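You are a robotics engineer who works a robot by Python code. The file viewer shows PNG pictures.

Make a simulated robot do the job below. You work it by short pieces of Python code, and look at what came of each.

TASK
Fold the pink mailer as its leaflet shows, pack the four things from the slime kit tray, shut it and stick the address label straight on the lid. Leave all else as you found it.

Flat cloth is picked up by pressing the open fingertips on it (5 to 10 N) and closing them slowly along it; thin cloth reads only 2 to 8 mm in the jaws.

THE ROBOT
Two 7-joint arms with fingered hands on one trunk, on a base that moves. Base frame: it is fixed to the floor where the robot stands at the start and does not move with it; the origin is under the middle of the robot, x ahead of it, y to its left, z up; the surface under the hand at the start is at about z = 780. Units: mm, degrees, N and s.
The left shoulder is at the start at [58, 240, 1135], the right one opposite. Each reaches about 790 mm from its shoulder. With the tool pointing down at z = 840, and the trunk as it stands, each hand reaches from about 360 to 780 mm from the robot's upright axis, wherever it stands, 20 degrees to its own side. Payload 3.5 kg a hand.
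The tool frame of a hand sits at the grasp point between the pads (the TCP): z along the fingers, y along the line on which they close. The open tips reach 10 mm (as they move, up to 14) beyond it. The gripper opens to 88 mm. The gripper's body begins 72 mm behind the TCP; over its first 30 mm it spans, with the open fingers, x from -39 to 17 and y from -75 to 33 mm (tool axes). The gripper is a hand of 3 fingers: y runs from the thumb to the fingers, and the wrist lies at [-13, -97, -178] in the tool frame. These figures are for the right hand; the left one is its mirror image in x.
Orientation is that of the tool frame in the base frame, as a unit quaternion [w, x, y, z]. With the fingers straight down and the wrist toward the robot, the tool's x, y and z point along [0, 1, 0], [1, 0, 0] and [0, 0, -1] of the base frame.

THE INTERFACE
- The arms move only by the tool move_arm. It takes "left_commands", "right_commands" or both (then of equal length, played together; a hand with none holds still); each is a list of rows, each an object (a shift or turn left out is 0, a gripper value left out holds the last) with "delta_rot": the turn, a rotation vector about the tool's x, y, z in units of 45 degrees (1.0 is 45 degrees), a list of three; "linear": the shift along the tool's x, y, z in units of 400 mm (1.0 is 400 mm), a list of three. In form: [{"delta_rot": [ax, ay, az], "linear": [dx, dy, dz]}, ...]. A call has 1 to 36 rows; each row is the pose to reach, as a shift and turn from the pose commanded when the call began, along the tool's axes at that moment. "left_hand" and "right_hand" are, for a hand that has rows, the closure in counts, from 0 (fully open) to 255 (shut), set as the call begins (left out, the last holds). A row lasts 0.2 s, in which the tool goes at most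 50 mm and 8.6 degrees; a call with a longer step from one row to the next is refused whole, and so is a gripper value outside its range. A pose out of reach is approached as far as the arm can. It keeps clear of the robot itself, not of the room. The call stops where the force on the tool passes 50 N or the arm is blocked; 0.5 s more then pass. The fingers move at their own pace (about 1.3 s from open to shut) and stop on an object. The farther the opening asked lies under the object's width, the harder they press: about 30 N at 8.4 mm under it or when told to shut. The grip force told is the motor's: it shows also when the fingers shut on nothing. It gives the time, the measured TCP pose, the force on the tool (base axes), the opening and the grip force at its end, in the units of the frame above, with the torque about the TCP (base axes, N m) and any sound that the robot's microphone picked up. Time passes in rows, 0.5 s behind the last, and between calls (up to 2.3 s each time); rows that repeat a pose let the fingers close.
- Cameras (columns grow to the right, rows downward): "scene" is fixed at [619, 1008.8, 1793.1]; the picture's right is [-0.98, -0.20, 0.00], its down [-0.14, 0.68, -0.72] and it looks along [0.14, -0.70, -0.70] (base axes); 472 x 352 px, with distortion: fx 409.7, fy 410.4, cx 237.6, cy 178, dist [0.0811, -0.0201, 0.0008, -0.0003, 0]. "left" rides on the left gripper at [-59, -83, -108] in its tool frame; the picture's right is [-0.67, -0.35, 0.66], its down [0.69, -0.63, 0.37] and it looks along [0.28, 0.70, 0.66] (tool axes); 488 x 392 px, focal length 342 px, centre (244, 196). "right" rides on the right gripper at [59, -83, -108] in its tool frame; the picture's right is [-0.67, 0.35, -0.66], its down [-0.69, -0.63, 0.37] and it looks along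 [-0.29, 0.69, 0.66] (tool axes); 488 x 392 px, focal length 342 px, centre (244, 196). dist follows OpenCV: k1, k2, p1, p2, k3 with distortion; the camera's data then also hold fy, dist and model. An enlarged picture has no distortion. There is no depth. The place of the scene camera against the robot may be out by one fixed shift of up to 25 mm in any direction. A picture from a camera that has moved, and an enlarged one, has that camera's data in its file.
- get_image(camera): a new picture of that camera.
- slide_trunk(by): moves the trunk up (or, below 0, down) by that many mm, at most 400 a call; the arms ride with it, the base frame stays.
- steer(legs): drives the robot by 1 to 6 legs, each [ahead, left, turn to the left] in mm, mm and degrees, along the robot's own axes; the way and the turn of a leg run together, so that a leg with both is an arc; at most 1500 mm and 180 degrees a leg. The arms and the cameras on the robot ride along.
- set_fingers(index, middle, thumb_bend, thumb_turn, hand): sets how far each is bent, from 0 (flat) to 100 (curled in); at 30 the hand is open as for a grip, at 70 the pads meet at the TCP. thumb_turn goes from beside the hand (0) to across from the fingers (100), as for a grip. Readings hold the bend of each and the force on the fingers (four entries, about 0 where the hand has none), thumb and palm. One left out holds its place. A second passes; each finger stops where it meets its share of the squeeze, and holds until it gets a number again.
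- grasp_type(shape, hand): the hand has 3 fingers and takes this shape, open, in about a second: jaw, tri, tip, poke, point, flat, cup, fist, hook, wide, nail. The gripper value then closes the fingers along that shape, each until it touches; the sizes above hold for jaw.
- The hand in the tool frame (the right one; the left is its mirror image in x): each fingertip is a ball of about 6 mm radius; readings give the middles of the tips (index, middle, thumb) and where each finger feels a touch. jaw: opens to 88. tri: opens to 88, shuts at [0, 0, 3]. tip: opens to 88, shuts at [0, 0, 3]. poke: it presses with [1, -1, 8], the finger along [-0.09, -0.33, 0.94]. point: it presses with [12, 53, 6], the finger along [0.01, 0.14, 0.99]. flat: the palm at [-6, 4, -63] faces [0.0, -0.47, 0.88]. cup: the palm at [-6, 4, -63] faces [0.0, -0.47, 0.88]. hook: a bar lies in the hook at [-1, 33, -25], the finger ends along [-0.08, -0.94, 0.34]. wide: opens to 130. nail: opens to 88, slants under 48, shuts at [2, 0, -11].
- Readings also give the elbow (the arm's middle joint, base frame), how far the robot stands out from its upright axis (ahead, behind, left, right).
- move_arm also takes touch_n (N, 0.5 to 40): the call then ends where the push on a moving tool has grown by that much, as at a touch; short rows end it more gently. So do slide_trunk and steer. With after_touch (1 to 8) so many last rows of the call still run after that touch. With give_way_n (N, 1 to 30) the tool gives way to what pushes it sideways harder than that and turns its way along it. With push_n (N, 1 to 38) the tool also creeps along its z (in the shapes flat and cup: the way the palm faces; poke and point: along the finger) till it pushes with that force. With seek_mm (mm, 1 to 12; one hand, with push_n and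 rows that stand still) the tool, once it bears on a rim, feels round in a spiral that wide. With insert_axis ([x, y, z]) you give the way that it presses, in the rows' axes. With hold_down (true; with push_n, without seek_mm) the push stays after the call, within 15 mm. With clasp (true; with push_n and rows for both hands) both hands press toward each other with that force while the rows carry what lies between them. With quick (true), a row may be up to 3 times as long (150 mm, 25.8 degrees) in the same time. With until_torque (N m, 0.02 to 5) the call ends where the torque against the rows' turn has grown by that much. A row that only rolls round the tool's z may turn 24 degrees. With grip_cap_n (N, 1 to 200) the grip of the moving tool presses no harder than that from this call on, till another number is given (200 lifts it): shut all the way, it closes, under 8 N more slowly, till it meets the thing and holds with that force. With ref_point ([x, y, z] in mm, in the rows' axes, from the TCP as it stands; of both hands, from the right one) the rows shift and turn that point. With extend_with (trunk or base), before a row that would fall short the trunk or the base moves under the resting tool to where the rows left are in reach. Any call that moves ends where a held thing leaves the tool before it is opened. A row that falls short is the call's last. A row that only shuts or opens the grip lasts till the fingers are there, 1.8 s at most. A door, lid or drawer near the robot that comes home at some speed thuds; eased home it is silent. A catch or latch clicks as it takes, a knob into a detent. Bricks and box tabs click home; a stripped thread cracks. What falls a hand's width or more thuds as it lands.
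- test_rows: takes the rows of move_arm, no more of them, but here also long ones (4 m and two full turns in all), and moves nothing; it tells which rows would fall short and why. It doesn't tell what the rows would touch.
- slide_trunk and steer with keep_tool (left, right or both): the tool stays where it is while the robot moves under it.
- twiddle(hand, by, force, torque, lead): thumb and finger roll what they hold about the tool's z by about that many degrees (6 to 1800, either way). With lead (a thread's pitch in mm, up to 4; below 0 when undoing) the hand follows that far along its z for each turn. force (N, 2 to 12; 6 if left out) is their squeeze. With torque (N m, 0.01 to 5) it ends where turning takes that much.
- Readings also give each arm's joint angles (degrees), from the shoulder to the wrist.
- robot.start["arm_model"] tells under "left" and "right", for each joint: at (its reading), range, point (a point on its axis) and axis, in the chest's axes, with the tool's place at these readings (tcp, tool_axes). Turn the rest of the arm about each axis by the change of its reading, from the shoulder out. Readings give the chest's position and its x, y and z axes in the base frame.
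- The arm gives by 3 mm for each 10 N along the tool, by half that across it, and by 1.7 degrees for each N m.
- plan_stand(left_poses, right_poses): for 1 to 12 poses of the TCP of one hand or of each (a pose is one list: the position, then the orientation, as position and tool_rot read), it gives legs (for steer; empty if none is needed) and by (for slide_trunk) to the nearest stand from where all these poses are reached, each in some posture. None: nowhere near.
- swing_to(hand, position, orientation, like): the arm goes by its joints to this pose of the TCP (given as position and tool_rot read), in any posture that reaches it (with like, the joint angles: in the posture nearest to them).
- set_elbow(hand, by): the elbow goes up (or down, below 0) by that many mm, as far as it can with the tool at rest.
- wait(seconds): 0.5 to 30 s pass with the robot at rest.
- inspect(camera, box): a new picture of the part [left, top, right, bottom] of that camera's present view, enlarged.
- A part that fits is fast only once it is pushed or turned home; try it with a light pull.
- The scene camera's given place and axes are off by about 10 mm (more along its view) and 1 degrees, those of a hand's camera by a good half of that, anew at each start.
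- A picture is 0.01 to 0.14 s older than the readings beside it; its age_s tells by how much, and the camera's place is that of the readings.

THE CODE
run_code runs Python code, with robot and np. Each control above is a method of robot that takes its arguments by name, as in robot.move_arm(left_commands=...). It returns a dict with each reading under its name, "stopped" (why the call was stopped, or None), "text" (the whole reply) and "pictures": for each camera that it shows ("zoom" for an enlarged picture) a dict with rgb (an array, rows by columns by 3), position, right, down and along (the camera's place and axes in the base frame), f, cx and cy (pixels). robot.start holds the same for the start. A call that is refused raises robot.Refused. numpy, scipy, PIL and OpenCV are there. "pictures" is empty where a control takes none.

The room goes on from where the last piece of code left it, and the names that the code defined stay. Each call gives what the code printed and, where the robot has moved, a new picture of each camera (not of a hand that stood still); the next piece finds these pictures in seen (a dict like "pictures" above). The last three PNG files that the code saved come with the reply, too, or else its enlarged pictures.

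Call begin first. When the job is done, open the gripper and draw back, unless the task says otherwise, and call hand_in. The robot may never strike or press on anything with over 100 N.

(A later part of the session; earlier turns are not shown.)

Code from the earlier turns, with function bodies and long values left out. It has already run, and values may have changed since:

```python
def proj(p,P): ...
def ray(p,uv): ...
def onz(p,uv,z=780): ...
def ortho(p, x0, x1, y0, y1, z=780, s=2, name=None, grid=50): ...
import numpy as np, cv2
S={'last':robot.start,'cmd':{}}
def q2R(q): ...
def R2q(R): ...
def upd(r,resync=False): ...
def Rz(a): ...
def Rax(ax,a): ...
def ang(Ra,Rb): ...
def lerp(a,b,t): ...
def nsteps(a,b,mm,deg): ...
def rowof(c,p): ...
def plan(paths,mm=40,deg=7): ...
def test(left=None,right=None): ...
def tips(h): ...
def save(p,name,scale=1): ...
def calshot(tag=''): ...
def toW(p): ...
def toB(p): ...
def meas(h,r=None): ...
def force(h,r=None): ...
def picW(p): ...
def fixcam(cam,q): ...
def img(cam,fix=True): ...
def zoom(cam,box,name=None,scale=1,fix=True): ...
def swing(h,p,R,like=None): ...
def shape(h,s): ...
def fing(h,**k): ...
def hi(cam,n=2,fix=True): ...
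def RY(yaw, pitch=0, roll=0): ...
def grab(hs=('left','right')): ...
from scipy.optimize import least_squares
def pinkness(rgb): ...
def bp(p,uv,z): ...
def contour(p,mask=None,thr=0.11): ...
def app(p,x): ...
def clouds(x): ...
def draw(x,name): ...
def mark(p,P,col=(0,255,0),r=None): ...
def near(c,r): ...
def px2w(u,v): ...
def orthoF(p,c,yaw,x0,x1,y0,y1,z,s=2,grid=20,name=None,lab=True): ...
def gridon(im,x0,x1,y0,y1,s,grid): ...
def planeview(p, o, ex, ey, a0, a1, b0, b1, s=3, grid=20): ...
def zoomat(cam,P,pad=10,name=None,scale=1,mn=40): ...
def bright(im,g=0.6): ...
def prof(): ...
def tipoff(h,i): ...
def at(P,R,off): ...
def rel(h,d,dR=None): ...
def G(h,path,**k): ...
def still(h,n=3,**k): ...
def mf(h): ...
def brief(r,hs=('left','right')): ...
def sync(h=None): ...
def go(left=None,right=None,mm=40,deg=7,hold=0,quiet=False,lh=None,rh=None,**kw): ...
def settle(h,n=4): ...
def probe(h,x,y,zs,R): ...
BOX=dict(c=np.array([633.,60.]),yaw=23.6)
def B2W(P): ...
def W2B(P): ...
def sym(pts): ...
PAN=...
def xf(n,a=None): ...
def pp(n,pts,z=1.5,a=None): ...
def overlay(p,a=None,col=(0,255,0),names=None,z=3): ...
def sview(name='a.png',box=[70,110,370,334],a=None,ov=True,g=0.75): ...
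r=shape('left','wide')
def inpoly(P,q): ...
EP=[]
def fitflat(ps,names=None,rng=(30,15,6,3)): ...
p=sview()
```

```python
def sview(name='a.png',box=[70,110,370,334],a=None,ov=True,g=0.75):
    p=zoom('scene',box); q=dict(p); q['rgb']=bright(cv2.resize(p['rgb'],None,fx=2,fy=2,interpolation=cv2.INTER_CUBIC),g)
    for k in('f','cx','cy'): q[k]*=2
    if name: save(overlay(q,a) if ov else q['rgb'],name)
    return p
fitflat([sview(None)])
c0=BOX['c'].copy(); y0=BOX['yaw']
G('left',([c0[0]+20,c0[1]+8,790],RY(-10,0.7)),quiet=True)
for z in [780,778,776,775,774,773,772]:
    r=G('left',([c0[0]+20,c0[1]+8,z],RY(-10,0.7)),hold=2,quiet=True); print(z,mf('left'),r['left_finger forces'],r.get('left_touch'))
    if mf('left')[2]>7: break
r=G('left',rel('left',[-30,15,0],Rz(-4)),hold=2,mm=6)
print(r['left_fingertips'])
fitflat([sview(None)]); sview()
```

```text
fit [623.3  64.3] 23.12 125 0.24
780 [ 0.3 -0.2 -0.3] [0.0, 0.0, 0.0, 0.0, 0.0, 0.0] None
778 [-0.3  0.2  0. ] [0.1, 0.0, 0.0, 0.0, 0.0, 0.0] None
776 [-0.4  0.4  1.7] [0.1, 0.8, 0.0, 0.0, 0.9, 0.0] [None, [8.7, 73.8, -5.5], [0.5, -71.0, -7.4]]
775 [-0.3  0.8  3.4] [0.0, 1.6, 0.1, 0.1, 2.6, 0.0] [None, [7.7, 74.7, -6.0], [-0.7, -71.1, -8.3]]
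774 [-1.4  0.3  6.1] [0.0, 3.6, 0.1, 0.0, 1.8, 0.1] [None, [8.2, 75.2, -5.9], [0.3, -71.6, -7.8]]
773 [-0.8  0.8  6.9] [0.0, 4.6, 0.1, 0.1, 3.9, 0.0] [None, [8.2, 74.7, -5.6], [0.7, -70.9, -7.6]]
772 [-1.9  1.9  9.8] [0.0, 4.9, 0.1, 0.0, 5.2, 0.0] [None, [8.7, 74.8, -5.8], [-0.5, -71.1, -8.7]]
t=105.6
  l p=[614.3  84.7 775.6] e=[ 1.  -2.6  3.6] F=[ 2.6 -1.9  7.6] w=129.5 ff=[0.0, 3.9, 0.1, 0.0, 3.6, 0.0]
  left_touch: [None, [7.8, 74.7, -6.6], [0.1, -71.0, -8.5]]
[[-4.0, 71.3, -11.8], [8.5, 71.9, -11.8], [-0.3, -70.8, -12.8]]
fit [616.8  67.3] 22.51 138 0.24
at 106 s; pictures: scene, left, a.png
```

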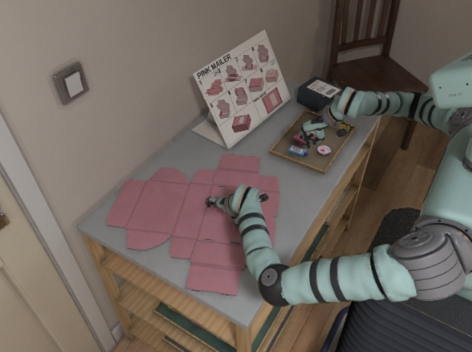

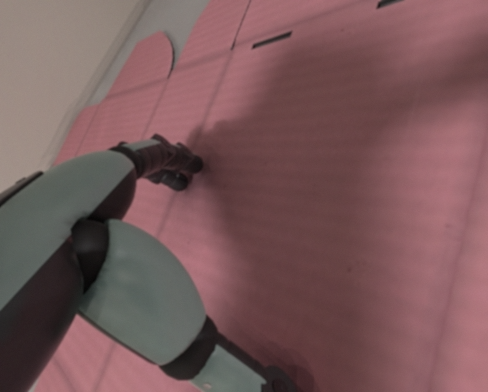

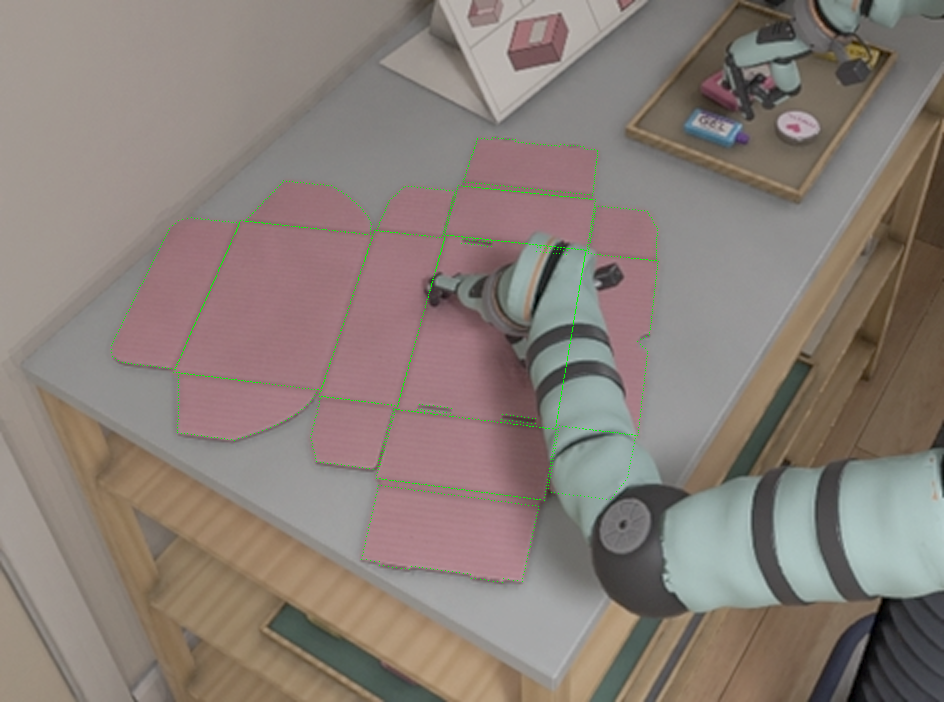

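```python
G('left',rel('left',[0,0,70]),quiet=True)
shape('left','poke'); still('left',4,quiet=True); print(S['last']['left_fingertips'],S['last']['right_fingertips'])
OFF={'left':np.array([-1.8,0,2.2]),'right':np.array([1.8,0,2.2])}
def pk(h,P,R): return at(P,R,OFF[h])
L0=B2W([88,198,30]);R0=B2W([88,-198,30]); print(L0,R0)
test(left=pk('left',L0-[0,0,24],RY(0)),right=pk('right',R0-[0,0,24],RY(15)))
go(left=[pk('left',L0+[0,0,60],RY(0)),pk('left',L0,RY(0))],right=[pk('right',R0+[0,0,90],RY(15)),pk('right',R0,RY(15))],hold=2)
print(W2B(tips('left')[0]),W2B(tips('right')[0]))
save(np.hstack([overlay(hi('left')),overlay(hi('right'))]),'a.png',0.8)
```

```text
[[-1.6, 0.2, 3.4], [6.6, -3.1, -39.1], [-6.0, -2.8, -35.2]] [[2.2, -0.2, 3.4], [-8.9, -3.4, -38.6], [4.6, -3.3, -35.1]]
[622.3 283.9 810. ] [773.9 -81.9 810. ]
right hand would fall short: row 1 (row 1: the arm is stretched; short by 58.0 mm and 1.0 degrees; the last pose is in reach with the trunk moved by -200.0 mm; with extend_with the robot looks for a place from which the rows are in reach)
left fingertips at the last pose, as now bent (base frame): [[907.0, 396.0, 784.0], [907.0, 406.0, 826.0], [903.0, 394.0, 822.0]]
right fingertips at the last pose, as now bent (base frame): [[925.0, 2.0, 786.0], [921.0, -8.0, 828.0], [922.0, 5.0, 824.0]]
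  [left off target by 58.6 mm 0.1 deg]
  [right off target by 95.0 mm 0.4 deg]
t=112.3
  l p=[622.5 285.8 870.8] e=[0. 0. 0.] F=[ 0.3 -0.9  0.2] w=0.0 ff=[0.0, 0.0, 0.0, 0.0, 0.0, 0.0]
  r p=[747.1 -96.6 902.3] e=[0. 0. 0.] F=[0.  0.8 0.3] w=0.0 ff=[0.0, 0.0, 0.1, 0.0, 0.0, 0.1]
  right hand out of reach, approached as far as the arm can: row 8 (row 8: the arm is stretched; short by 33.0 mm and 1.0 degrees)
[ 88.4 198.1  87.4] [  57.7 -199.1  118.9]
at 112 s; pictures: scene, right, left, a.png
```

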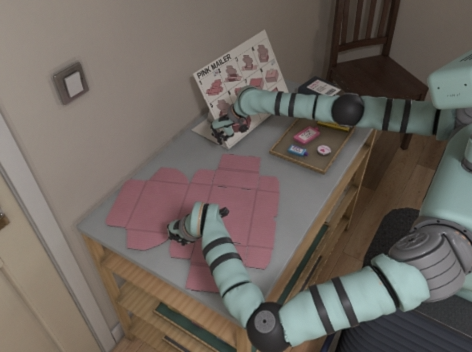

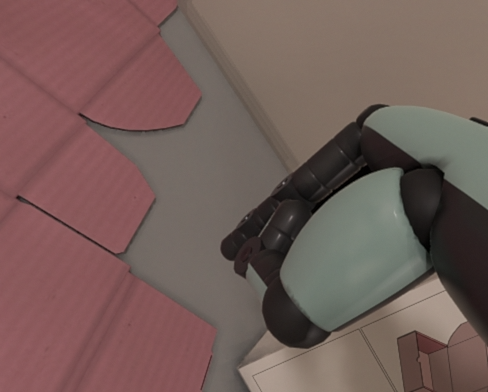

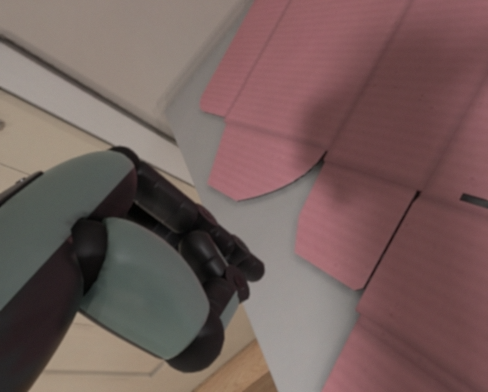

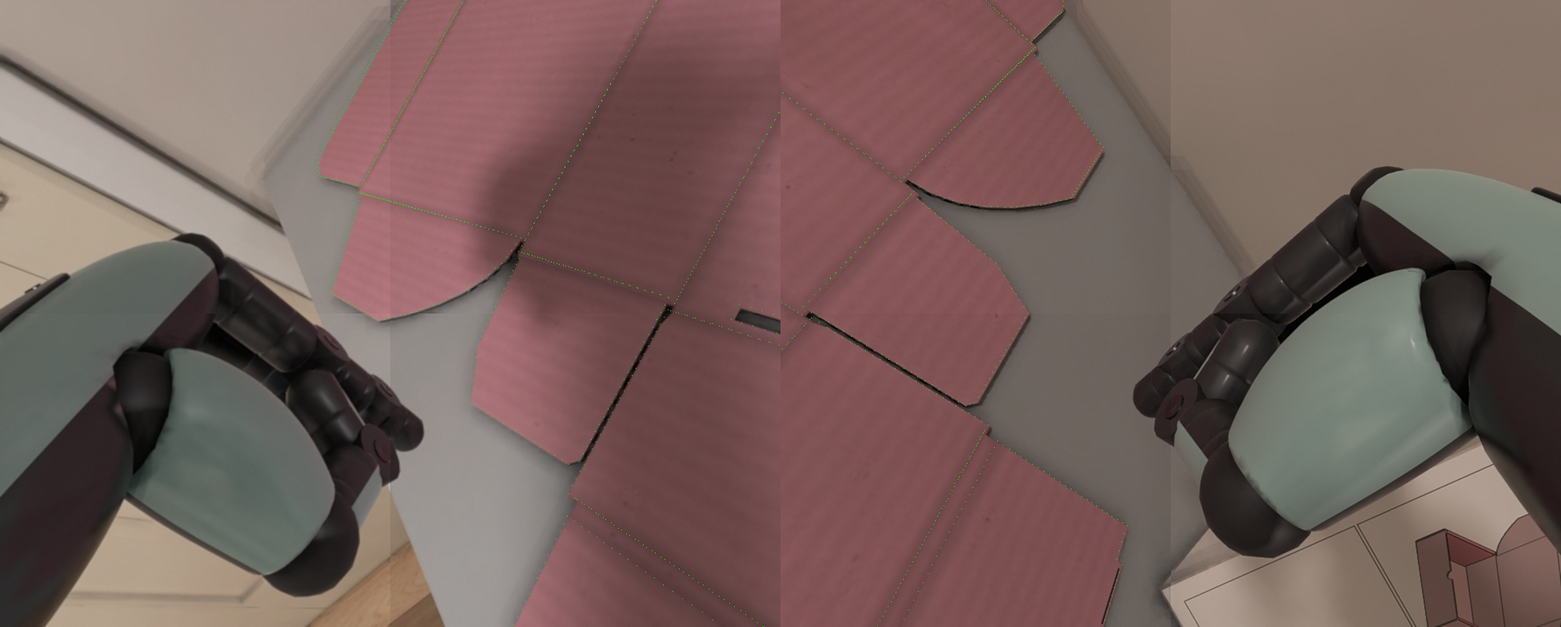

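```python
G('right',rel('right',[-60,10,10]),quiet=True)
r=upd(robot.steer(legs=[[50,0,0]],keep_tool='both'),True); print(brief(r),r['robot x, y, heading'])
r=upd(robot.slide_trunk(by=-60,keep_tool='both'),True); print(brief(r),toW(r['chest position']),r['chest axes'],r['stands out'],toW(r['left_elbow']),toW(r['right_elbow']))
test(left=pk('left',L0-[0,0,24],RY(0)),right=pk('right',R0-[0,0,24],RY(15)))
```

```text
t=115.1
  l p=[621.4 284.2 871.4] e=[0. 0. 0.] F=[-1.   0.7  0.5] w=0.0 ff=[0.1, 0.0, 0.0, 0.0, 0.0, 0.0]
  r p=[680.6 -87.6 912.1] e=[0. 0. 0.] F=[ 0.  -1.3  0. ] w=0.0 ff=[0.1, 0.1, 0.1, 0.0, 0.1, 0.0] [271.3, 327.6, -20.3]
t=116.8
  l p=[621.6 284.1 871.3] e=[0. 0. 0.] F=[-0.3  0.5  0. ] w=0.0 ff=[0.1, 0.0, 0.0, 0.0, 0.0, 0.0]
  r p=[680.5 -87.9 912.4] e=[0. 0. 0.] F=[-0.2  0.3 -0.3] w=0.0 ff=[0.0, 0.0, 0.0, 0.1, 0.0, 0.0] [  90.5    0.4 1078.4] [[0.9122, -0.3395, -0.2294], [0.3487, 0.9372, -0.0008], [0.2153, -0.0793, 0.9733]] [673.0, 256.0, 562.0, 398.0] [ 305.   489.9 1020.2] [ 415.7 -326.8  976.3]
every row is in reach
left fingertips at the last pose, as now bent (base frame): [[908.0, 398.0, 786.0], [908.0, 407.0, 829.0], [904.0, 396.0, 824.0]]
right fingertips at the last pose, as now bent (base frame): [[926.0, 2.0, 784.0], [922.0, -8.0, 826.0], [923.0, 5.0, 822.0]]
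at 117 s; pictures: scene, right
```

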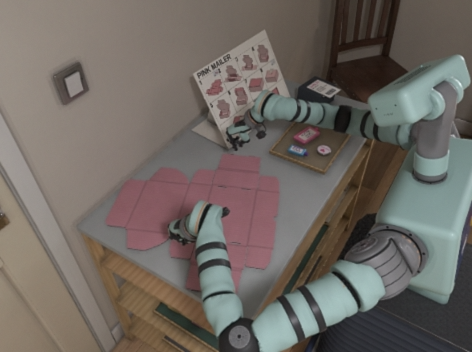

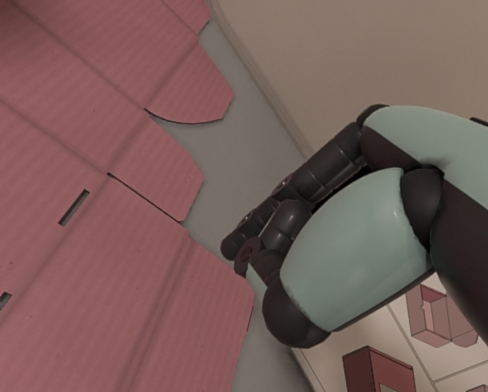

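```python
OFF={'left':np.array([-1.8,0,2.6]),'right':np.array([1.8,0,2.6])}
go(left=[pk('left',L0+[0,0,40],RY(0)),pk('left',L0,RY(0))],right=[pk('right',R0+[0,0,70],RY(15)),pk('right',R0,RY(15))],hold=1,quiet=True)
for dz in [-12,-18,-21,-23,-23.7]:
    go(left=pk('left',L0+[0,0,dz],RY(0)),right=pk('right',R0+[0,0,dz],RY(15)),quiet=True)
    print(dz,S['last']['left_finger forces'][0],S['last']['right_finger forces'][0])
print(W2B(tips('left')[0]),W2B(tips('right')[0]))
c0=BOX['c'].copy(); y0=BOX['yaw']; c1=np.array([545,120.]); 
def Bt(t,P): 
    c=c0+(c1-c0)*t; return Rz(y0*(1-t))@np.array(P,float)+[c[0],c[1],780]
ts=np.linspace(0,0.4,5)
r=go(left=[pk('left',Bt(t,[83.5,194.5,6.3]),RY(0)) for t in ts],right=[pk('right',Bt(t,[83.5,-193.5,6.3]),RY(15)) for t in ts],mm=6,hold=1)
BOX['c']=c0+(c1-c0)*0.4;BOX['yaw']=y0*0.6; print(BOX)
fitflat([sview(None)]); sview()
```

```text
-12 0.1 0.0
-18 0.1 0.0
-21 0.0 0.1
-23 0.4 0.1
-23.7 0.3 0.0
[ 88.3 198.    6.4] [  88.6 -196.8    5.6]
t=124.7
  l p=[623.7 299.6 788.1] e=[-0.1  0.8 -0.8] F=[ 1.1 -0.8  1.6] w=0.0 ff=[1.3, 0.1, 0.1, 0.0, 0.0, 0.0]
  r p=[714.8 -81.6 789. ] e=[-0.1  0.3  0.1] F=[ 0.9 -0.3  1.2] w=0.0 ff=[1.5, 0.0, 0.0, 0.1, 0.0, 0.0]
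  left_touch: [[-4.2, 2.9, 9.3], None, None]
  right_touch: [[3.0, -2.2, 5.9], None, None]
{'c': array([588.1,  88.4]), 'yaw': np.float64(13.506592009391536)}
fit [587.1  83.3] 14.74 115 0.22
at 125 s; pictures: scene, right, left, a.png
```

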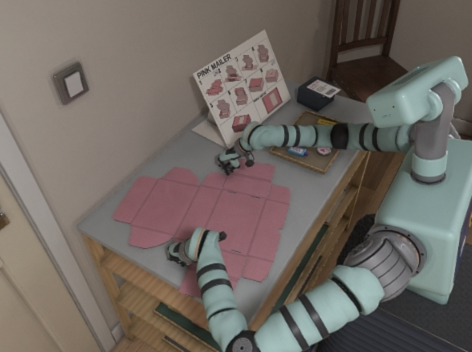

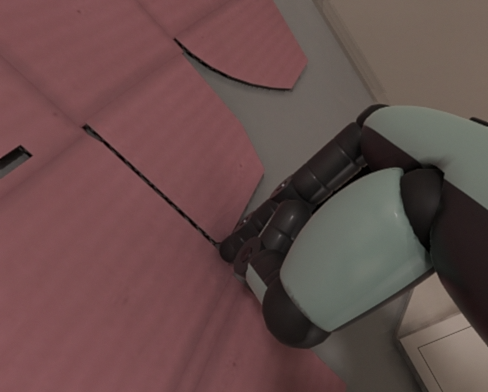

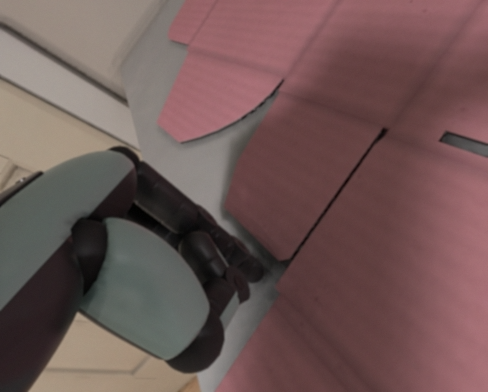

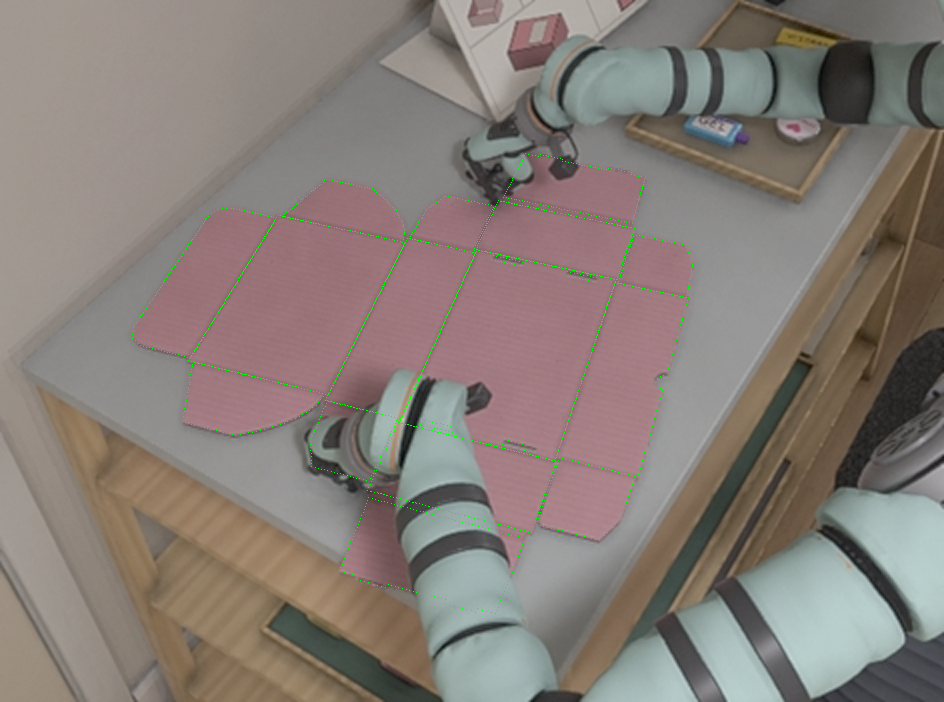

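```python
ts=np.linspace(0.4,1.03,7)
r=go(left=[pk('left',Bt(t,[83.5,194.5,6.5]),RY(0)) for t in ts],right=[pk('right',Bt(t,[83.5,-193.5,6.3]),RY(15)) for t in ts],mm=7,hold=1)
go(left=[rel('left',[4,3,3]),rel('left',[4,3,120])],right=[rel('right',[4,-3,3]),rel('right',[4,-3,120])],quiet=True)
BOX['c']=c1.copy();BOX['yaw']=0
fitflat([sview(None)]); sview()
```

```text
t=129.2
  l p=[629.1 316.1 790. ] e=[ 0.5 -0.7  0.9] F=[-0.8 -0.9  2.3] w=0.0 ff=[2.5, 0.0, 0.1, 0.0, 0.0, 0.0]
  r p=[623.4 -75.5 789.5] e=[-1.1 -0.9  0.6] F=[-1.   0.3  2.1] w=0.0 ff=[2.0, 0.0, 0.0, 0.1, 0.0, 0.0]
  left_touch: [[-5.0, 3.2, 8.1], None, None]
  right_touch: [[1.5, -2.2, 6.8], None, None]
fit [541.4 115. ] 1.03 147 0.43
at 131 s; pictures: scene, right, left, a.png
```

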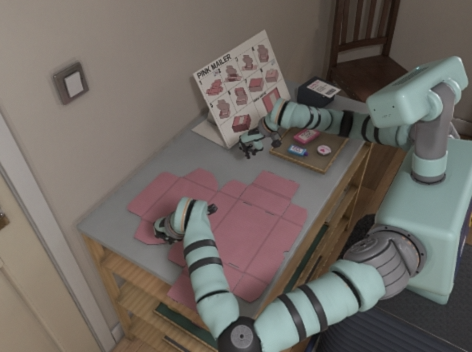

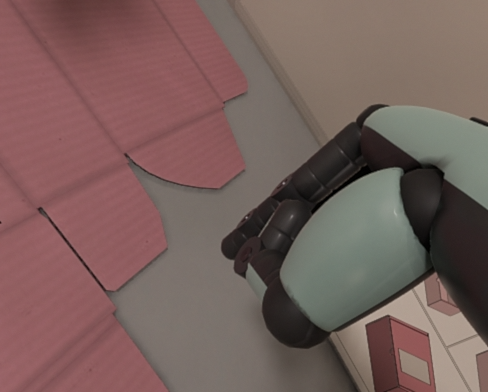

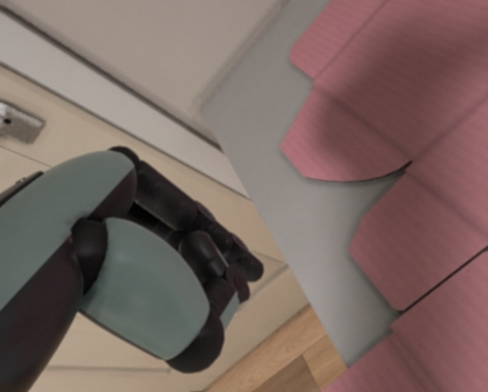

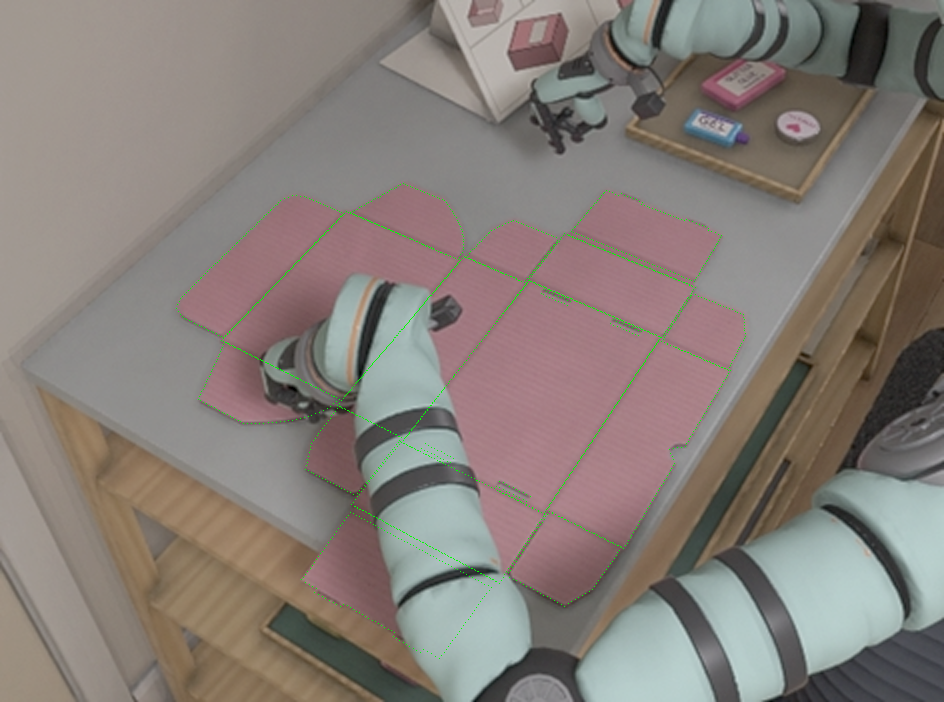

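```python
go(left=([540,250,940],RY(-20)),right=([540,-180,940],RY(10)),quiet=True)
r=upd(robot.steer(legs=[[-60,115,0]]),True); print(r['robot x, y, heading'],toW(r['robot x, y, heading'][:2]+[0]),meas('left')[0],meas('right')[0])
shape('right','nail')
r=go(left=([440,330,900],RY(-62,48)),right=([500,70,860],RY(0)),hold=1)
def prof2(y0=-60,y1=60,z0=-50,z1=15,s=6,h='right',cam='left'):
    o,R=meas(h); p=zoomat(cam,o+np.array([[0,y0,z0],[0,y1,z0],[0,y1,z1],[0,y0,z1]])@R.T,0)
    im=bright(planeview(p,o,R[:,1],R[:,2],y0,y1,z0,z1,s=s,grid=10))
    for t in S['last'][h+'_fingertips']: cv2.circle(im,(int((t[1]-y0)*s),int((t[2]-z0)*s)),6*s,(255,0,0),1)
    return im
shots=[]
for v in [90,120,150,190]:
    r=still('right',5,rh=v,quiet=True); print(v,r['right_gripper_width'],r['right_fingertips']); shots.append(prof2())
save(np.vstack([np.hstack(shots[:2]),np.hstack(shots[2:])]),'a.png')
```

```text
[251.8, 453.4, -20.4] [-12.6 112.9   0. ] [477.4 364.9 939.5] [481.2 -64.3 940. ]
t=138.1
  l p=[442.1 332.1 901.6] e=[1.  1.  0.8] F=[0.1 0.5 0. ] w=0.0 ff=[0.1, 0.0, 0.0, 0.1, 0.0, 0.0]
  r p=[499.7  70.7 859.4] e=[-0.2  0.3 -0.3] F=[-0.5 -0.1 -0.6] w=82.1 ff=[0.1, 0.0, 0.0, 0.1, 0.0, 0.0]
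90 56.7 [[0.2, 34.5, -4.6], [-8.9, -3.4, -38.6], [0.4, -34.8, -7.1]]
120 46.5 [[-0.1, 28.1, -10.7], [-7.6, -2.6, -39.3], [0.5, -29.8, -10.4]]
150 36.8 [[0.8, 24.8, -10.4], [-7.4, -2.5, -40.0], [1.0, -24.7, -12.7]]
190 22.5 [[2.0, 16.2, -10.2], [-6.8, -2.5, -38.6], [0.9, -18.2, -12.6]]
at 147 s; pictures: scene, right, left, a.png
```

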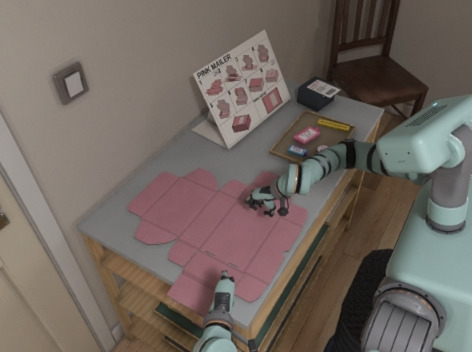

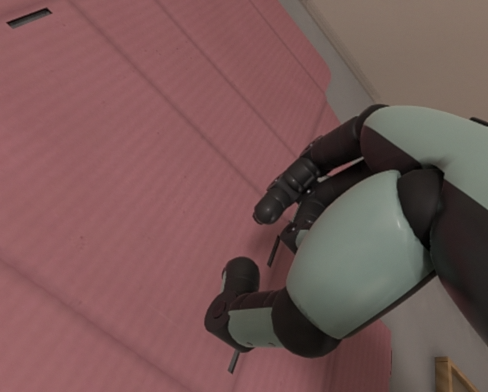

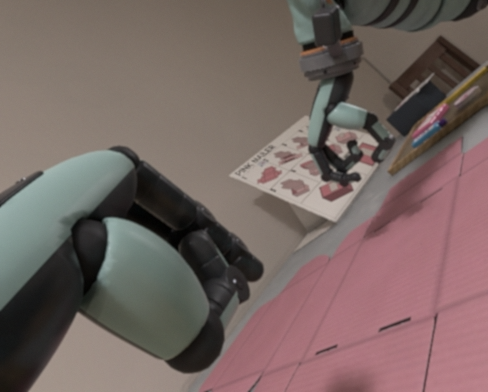

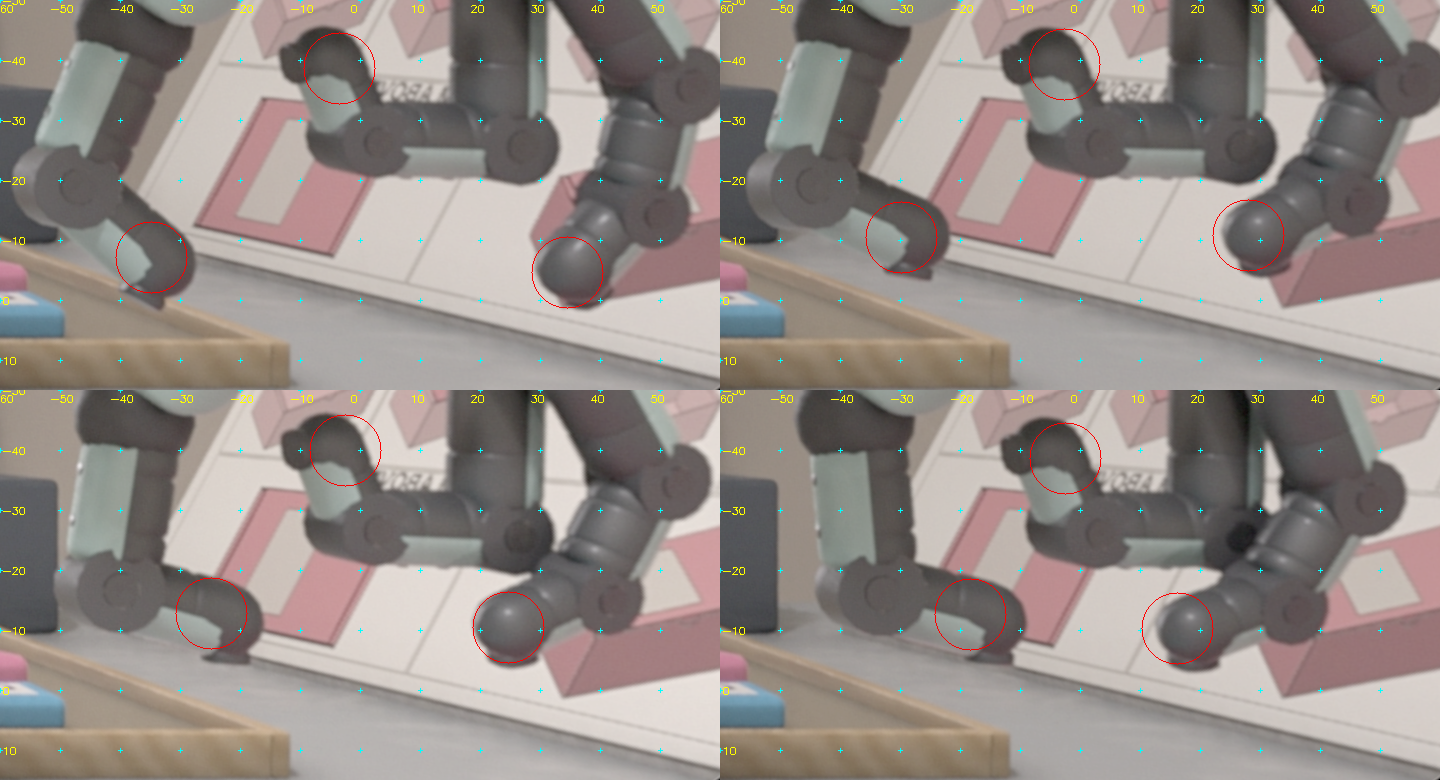

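```python
def RB(yaw,pitch=0,roll=0): return RY(yaw+BOX['yaw'],pitch,roll)
G('right',(B2W([-135,-60,70]),RB(0)),rh=140,quiet=True,hold=2)
G('left',(B2W([20,120,120]),RB(-80,10)),quiet=True)
shape('left','jaw')
G('left',(B2W([20,60,25]),RB(-80,1)),lh=70,hold=2)
print(S['last']['left_fingertips'])
def press(h,F,zstep=1.5,maxd=25,verbose=True):
    d=0
    while d<maxd:
        f=mf(h)[2]
        if f>=F-0.7: break
        dz=zstep if f<1 else min(3,max(0.7,(F-f)/2.6))
        G(h,rel(h,[0,0,-dz]),hold=2,quiet=True); d+=dz
    if verbose: print('press',h,W2B(S['cmd'][h][0]),mf(h),S['last'][h+'_finger forces'])
G('left',rel('left',[0,0,-10]),quiet=True,hold=2); press('left',12)
r=fing('right',index=20); print(r['right_fingertips'],r['right_bend'])
fitflat([sview(None),hi('right')],rng=(6,3)); sview()
```

```text
t=152.9
  l p=[562.6 176.5 803.7] e=[ 1.7  0.8 -1. ] F=[ 0.3  0.  -0.1] w=64.1 ff=[0.0, 0.0, 0.0, 0.0, 0.0, 0.0]
[[-5.2, 38.2, 4.2], [9.3, 38.3, 2.8], [-0.8, -38.8, 2.7]]
press left [21.1 61.1  6.4] [-0.4  3.2 13.1] [4.6, 0.4, 0.0, 0.0, 7.4, 0.0]
[[6.4, 55.5, -1.0], [-6.8, -2.5, -38.6], [1.1, -26.6, -11.6]] [26.0, 93.0, 38.0, 100.0]
fit [541.8 114. ] 1.17 205 0.34
at 160 s; pictures: scene, right, left, a.png
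```

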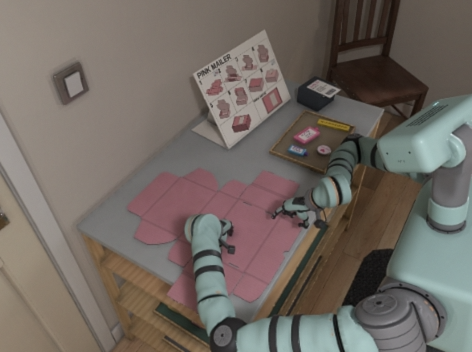

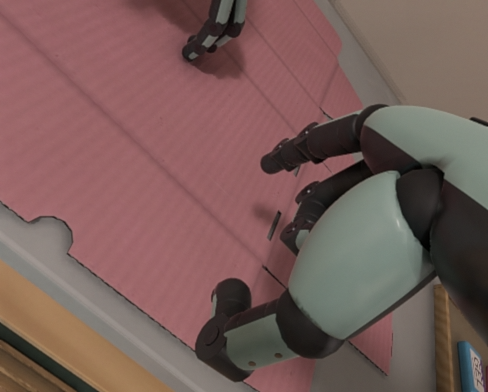

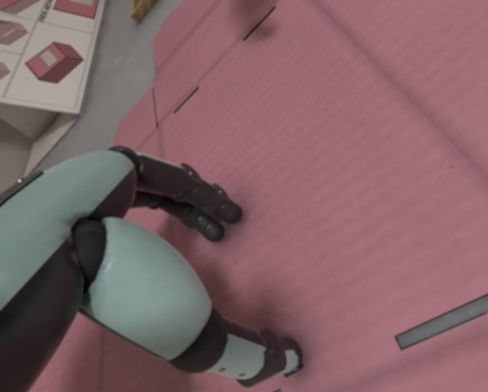

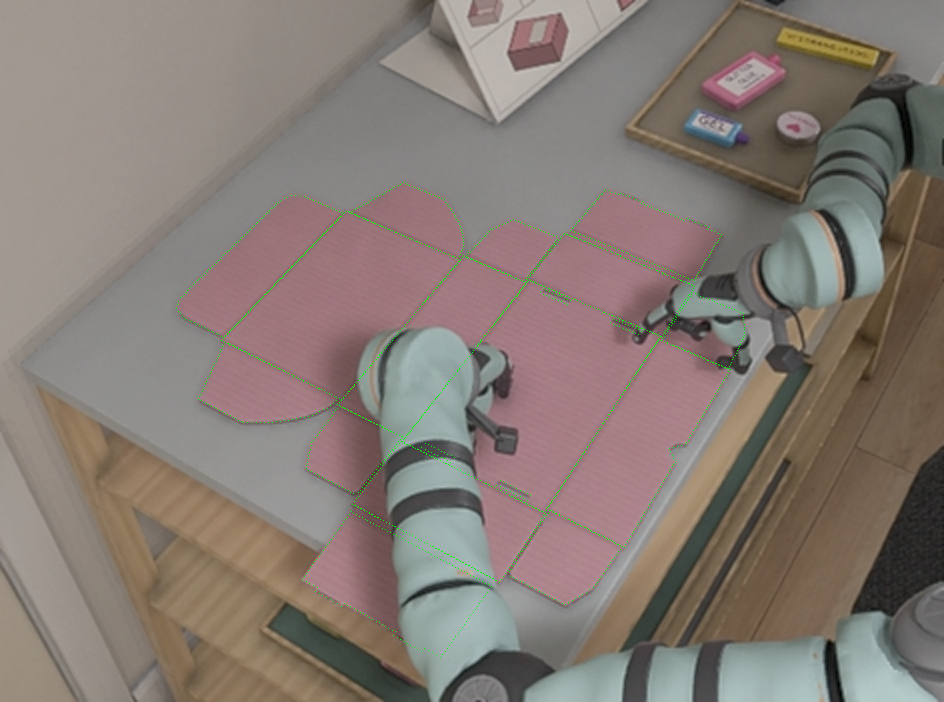

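```python
r=fing('right',index=0,middle=0); print(r['right_fingertips'],r['right_bend'])
NAIL=np.array([0.7,-20.3,-4.4])
G('right',at(B2W([-158,-60,12]),RB(0),NAIL),hold=1,quiet=True); 
for z in [4,2,1,0,-1,-2]:
    r=G('right',at(B2W([-158,-60,z]),RB(0),NAIL),hold=1,quiet=True); print(z,mf('right'),r['right_finger forces'],r.get('right_touch'))
    if r['right_finger forces'][4]>1.2: break
zn=z
for X in [-156,-155,-154,-153,-152]:
    r=G('right',at(B2W([X,-60,zn]),RB(0),NAIL),hold=2,quiet=True); print(X,mf('right'),r['right_finger forces'],r.get('right_touch'),r['right_fingertips'][2])
    if mf('right')[0]<-4: break
zoomat('right',[B2W([-155,-60,0])],70,'a.png',2)
zoomat('scene',[B2W([-155,-60,0])],20,'b.png',2)
```

```text
[[8.8, 79.1, -17.9], [-8.1, 26.0, -7.0], [1.1, -26.6, -11.6]] [0.0, 57.0, 39.0, 97.0]
4 [-0.4  0.1 -0.4] [0.0, 0.1, 0.0, 0.0, 0.1, 0.1] None
2 [ 0.9 -0.6 -0.1] [0.0, 0.1, 0.0, 0.1, 0.0, 0.0] None
1 [ 0.9 -0.5  0.6] [0.0, 0.0, 0.0, 0.0, 0.5, 0.0] [None, None, [4.0, -23.3, -4.0]]
0 [-0.  -0.2 -0.3] [0.0, 0.1, 0.0, 0.1, 0.5, 0.0] [None, None, [3.8, -22.9, -4.3]]
-1 [0.6 0.6 2.1] [0.1, 0.0, 0.0, 0.0, 3.1, 0.0] [None, None, [4.2, -22.6, -4.5]]
-156 [-0.3  0.   0.9] [0.0, 0.0, 0.0, 0.0, 0.9, 0.0] [None, None, [3.8, -24.4, -3.9]] [1.1, -26.6, -11.6]
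-155 [-0.4 -0.2  1. ] [0.1, 0.0, 0.1, 0.1, 0.7, 0.1] [None, None, [3.6, -23.2, -4.3]] [1.1, -26.6, -11.6]
-154 [-0.5  0.   1. ] [0.0, 0.0, 0.1, 0.0, 0.6, 0.0] [None, None, [3.6, -22.7, -4.0]] [1.1, -26.6, -11.6]
-153 [-1.8 -0.5  3.3] [0.1, 0.1, 0.0, 0.0, 3.4, 0.1] [None, None, [4.6, -24.8, -4.2]] [1.1, -26.6, -11.6]
-152 [-2.7 -0.6  4.1] [0.1, 0.0, 0.0, 0.0, 5.3, 0.0] [None, None, [1.6, -23.7, -5.3]] [1.1, -26.6, -11.6]
at 169 s; pictures: scene, right, a.png, b.png
```

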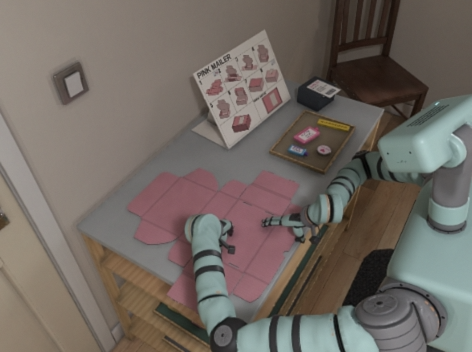

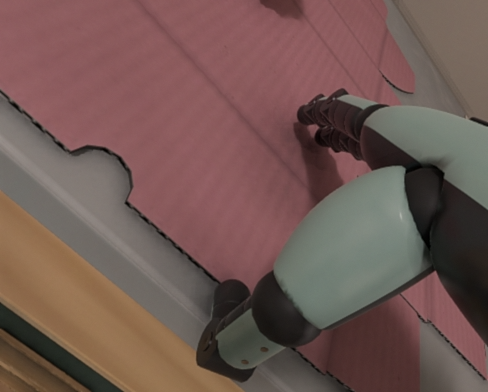

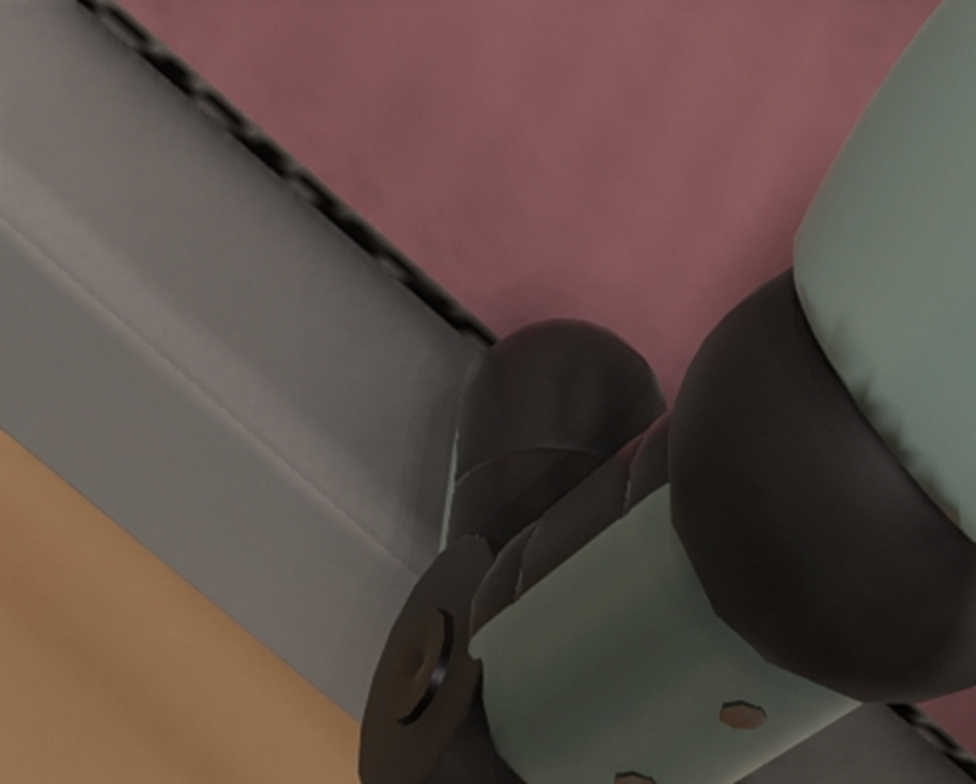

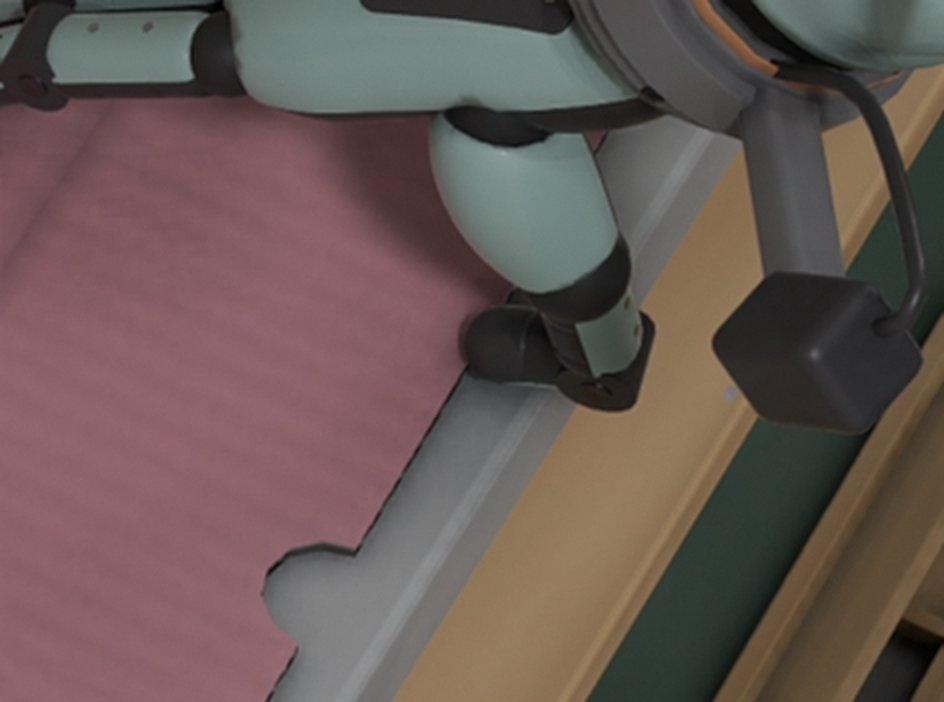

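```python
for X,z in [(-151.5,-1),(-151.5,1),(-151.5,3),(-151.3,6),(-151,10)]:
    r=G('right',at(B2W([X,-60,z]),RB(0),NAIL),hold=2,quiet=True); print(X,z,mf('right'),r['right_finger forces'],r.get('right_touch'),r['right_fingertips'][2])
zoomat('right',[B2W([-155,-60,10])],70,'a.png',2)
zoomat('scene',[B2W([-155,-60,10])],20,'b.png',2)
```

```text
-151.5 -1 [-3.9 -0.9  4. ] [0.0, 0.1, 0.0, 0.0, 6.3, 0.0] [None, None, [1.9, -23.6, -4.9]] [0.3, -28.0, -10.7]
-151.5 1 [-2.5 -0.3 -0.5] [0.0, 0.1, 0.0, 0.0, 2.1, 0.0] [None, None, [-2.4, -22.3, -6.4]] [0.7, -27.9, -11.2]
-151.5 3 [-3.3 -0.8 -0.7] [0.1, 0.0, 0.0, 0.0, 2.9, 0.1] [None, None, [-2.6, -23.9, -4.8]] [0.5, -28.9, -10.4]
-151.3 6 [-0.1  0.  -0.3] [0.0, 0.0, 0.1, 0.0, 0.0, 0.0] None [1.5, -27.0, -11.4]
-151 10 [ 0.  -0.1  0.4] [0.0, 0.1, 0.1, 0.0, 0.0, 0.0] None [1.5, -27.0, -11.4]
at 173 s; pictures: scene, right, a.png, b.png
```

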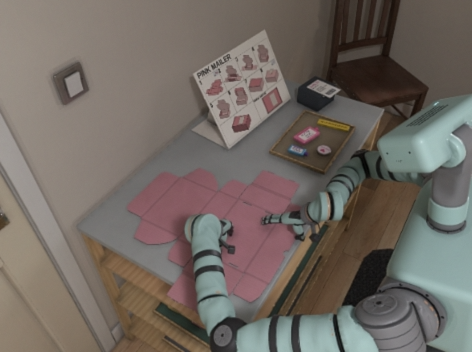

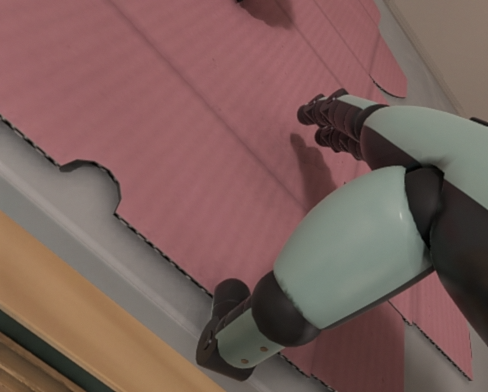

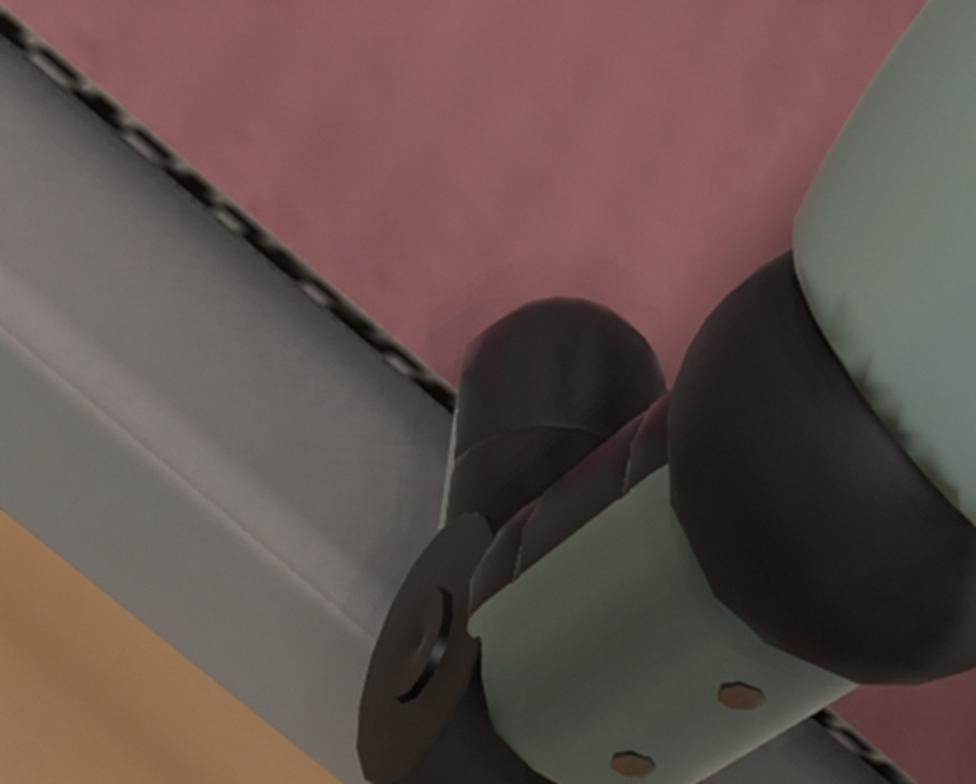

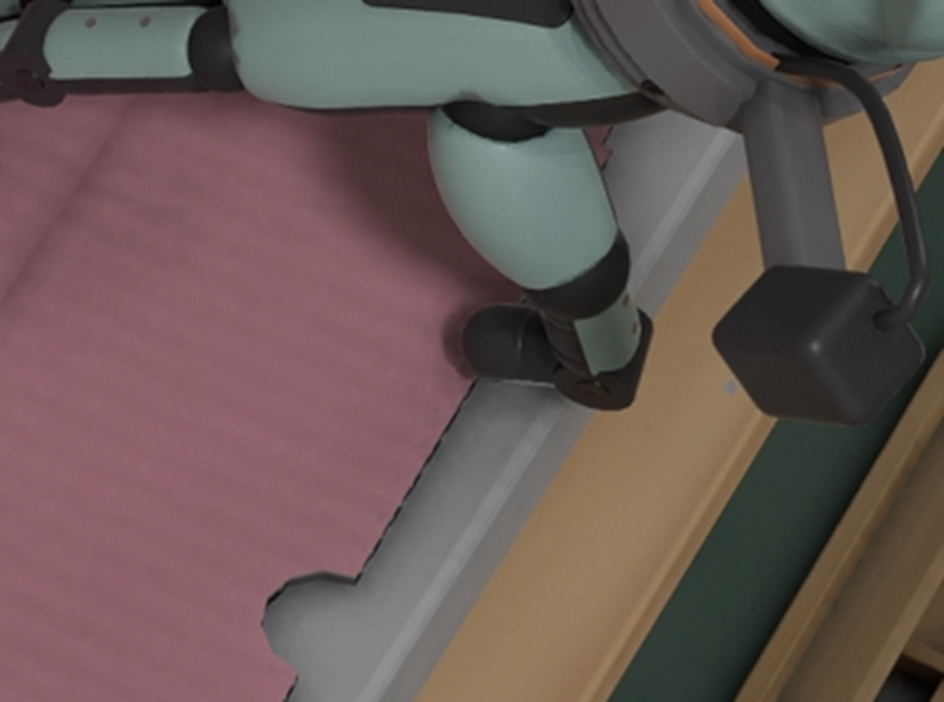

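```python
go(left=rel('left',[0,0,80]),right=rel('right',[0,0,90]),quiet=True)
shape('left','poke');shape('right','poke')
def notchpull(c1,y1,yl=0,yr=15):
    L0=B2W([89,199,30]);R0=B2W([89,-199,30])
    go(left=[pk('left',L0+[0,0,50],RY(yl)),pk('left',L0,RY(yl))],right=[pk('right',R0+[0,0,50],RY(yr)),pk('right',R0,RY(yr))],hold=1,quiet=True)
    for dz in [-14,-20,-22,-23.3]:
        go(left=pk('left',L0+[0,0,dz],RY(yl)),right=pk('right',R0+[0,0,dz],RY(yr)),quiet=True)
    print(W2B(tips('left')[0]),W2B(tips('right')[0]),S['last']['left_finger forces'][0],S['last']['right_finger forces'][0])
    c0=BOX['c'].copy(); y0=BOX['yaw']; c1=np.array(c1,float)
    def Bt(t,P): 
        c=c0+(c1-c0)*t; return Rz(y0+(y1-y0)*t)@np.array(P,float)+[c[0],c[1],780]
    ts=np.linspace(0,1,6)
    r=go(left=[pk('left',Bt(t,[81,194.5,6.6]),RY(yl)) for t in ts],right=[pk('right',Bt(t,[81,-194,6.6]),RY(yr)) for t in ts],mm=7,hold=1)
    go(left=[rel('left',[4,3,3]),rel('left',[4,3,100])],right=[rel('right',[4,-3,3]),rel('right',[4,-3,100])],quiet=True)
    BOX['c']=c1.copy();BOX['yaw']=y1
notchpull([495,114],0)
r=upd(robot.steer(legs=[[-50,0,0]]),True); print(toW(r['robot x, y, heading'][:2]+[0]))
fitflat([sview(None)]); sview()
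```

```text
[ 88.3 199.1   5.5] [  90.  -198.2    5.8] 0.0 1.1
t=186.3
  l p=[576.1 310.6 790.1] e=[0.1 0.2 0.8] F=[ 0.1 -0.3  0.5] w=0.0 ff=[0.3, 0.0, 0.1, 0.1, 0.1, 0.1]
  r p=[577.2 -81.1 789.7] e=[0.8 0.7 0.5] F=[0.8 0.5 1.7] w=0.1 ff=[2.8, 0.0, 0.0, 0.1, 0.0, 0.0]
  right_touch: [[2.4, -1.2, 7.0], None, None]
[-64.8 117.1   0. ]
fit [495.9 113.8] 0.71 127 0.3
at 189 s; pictures: scene, right, left, a.png
```

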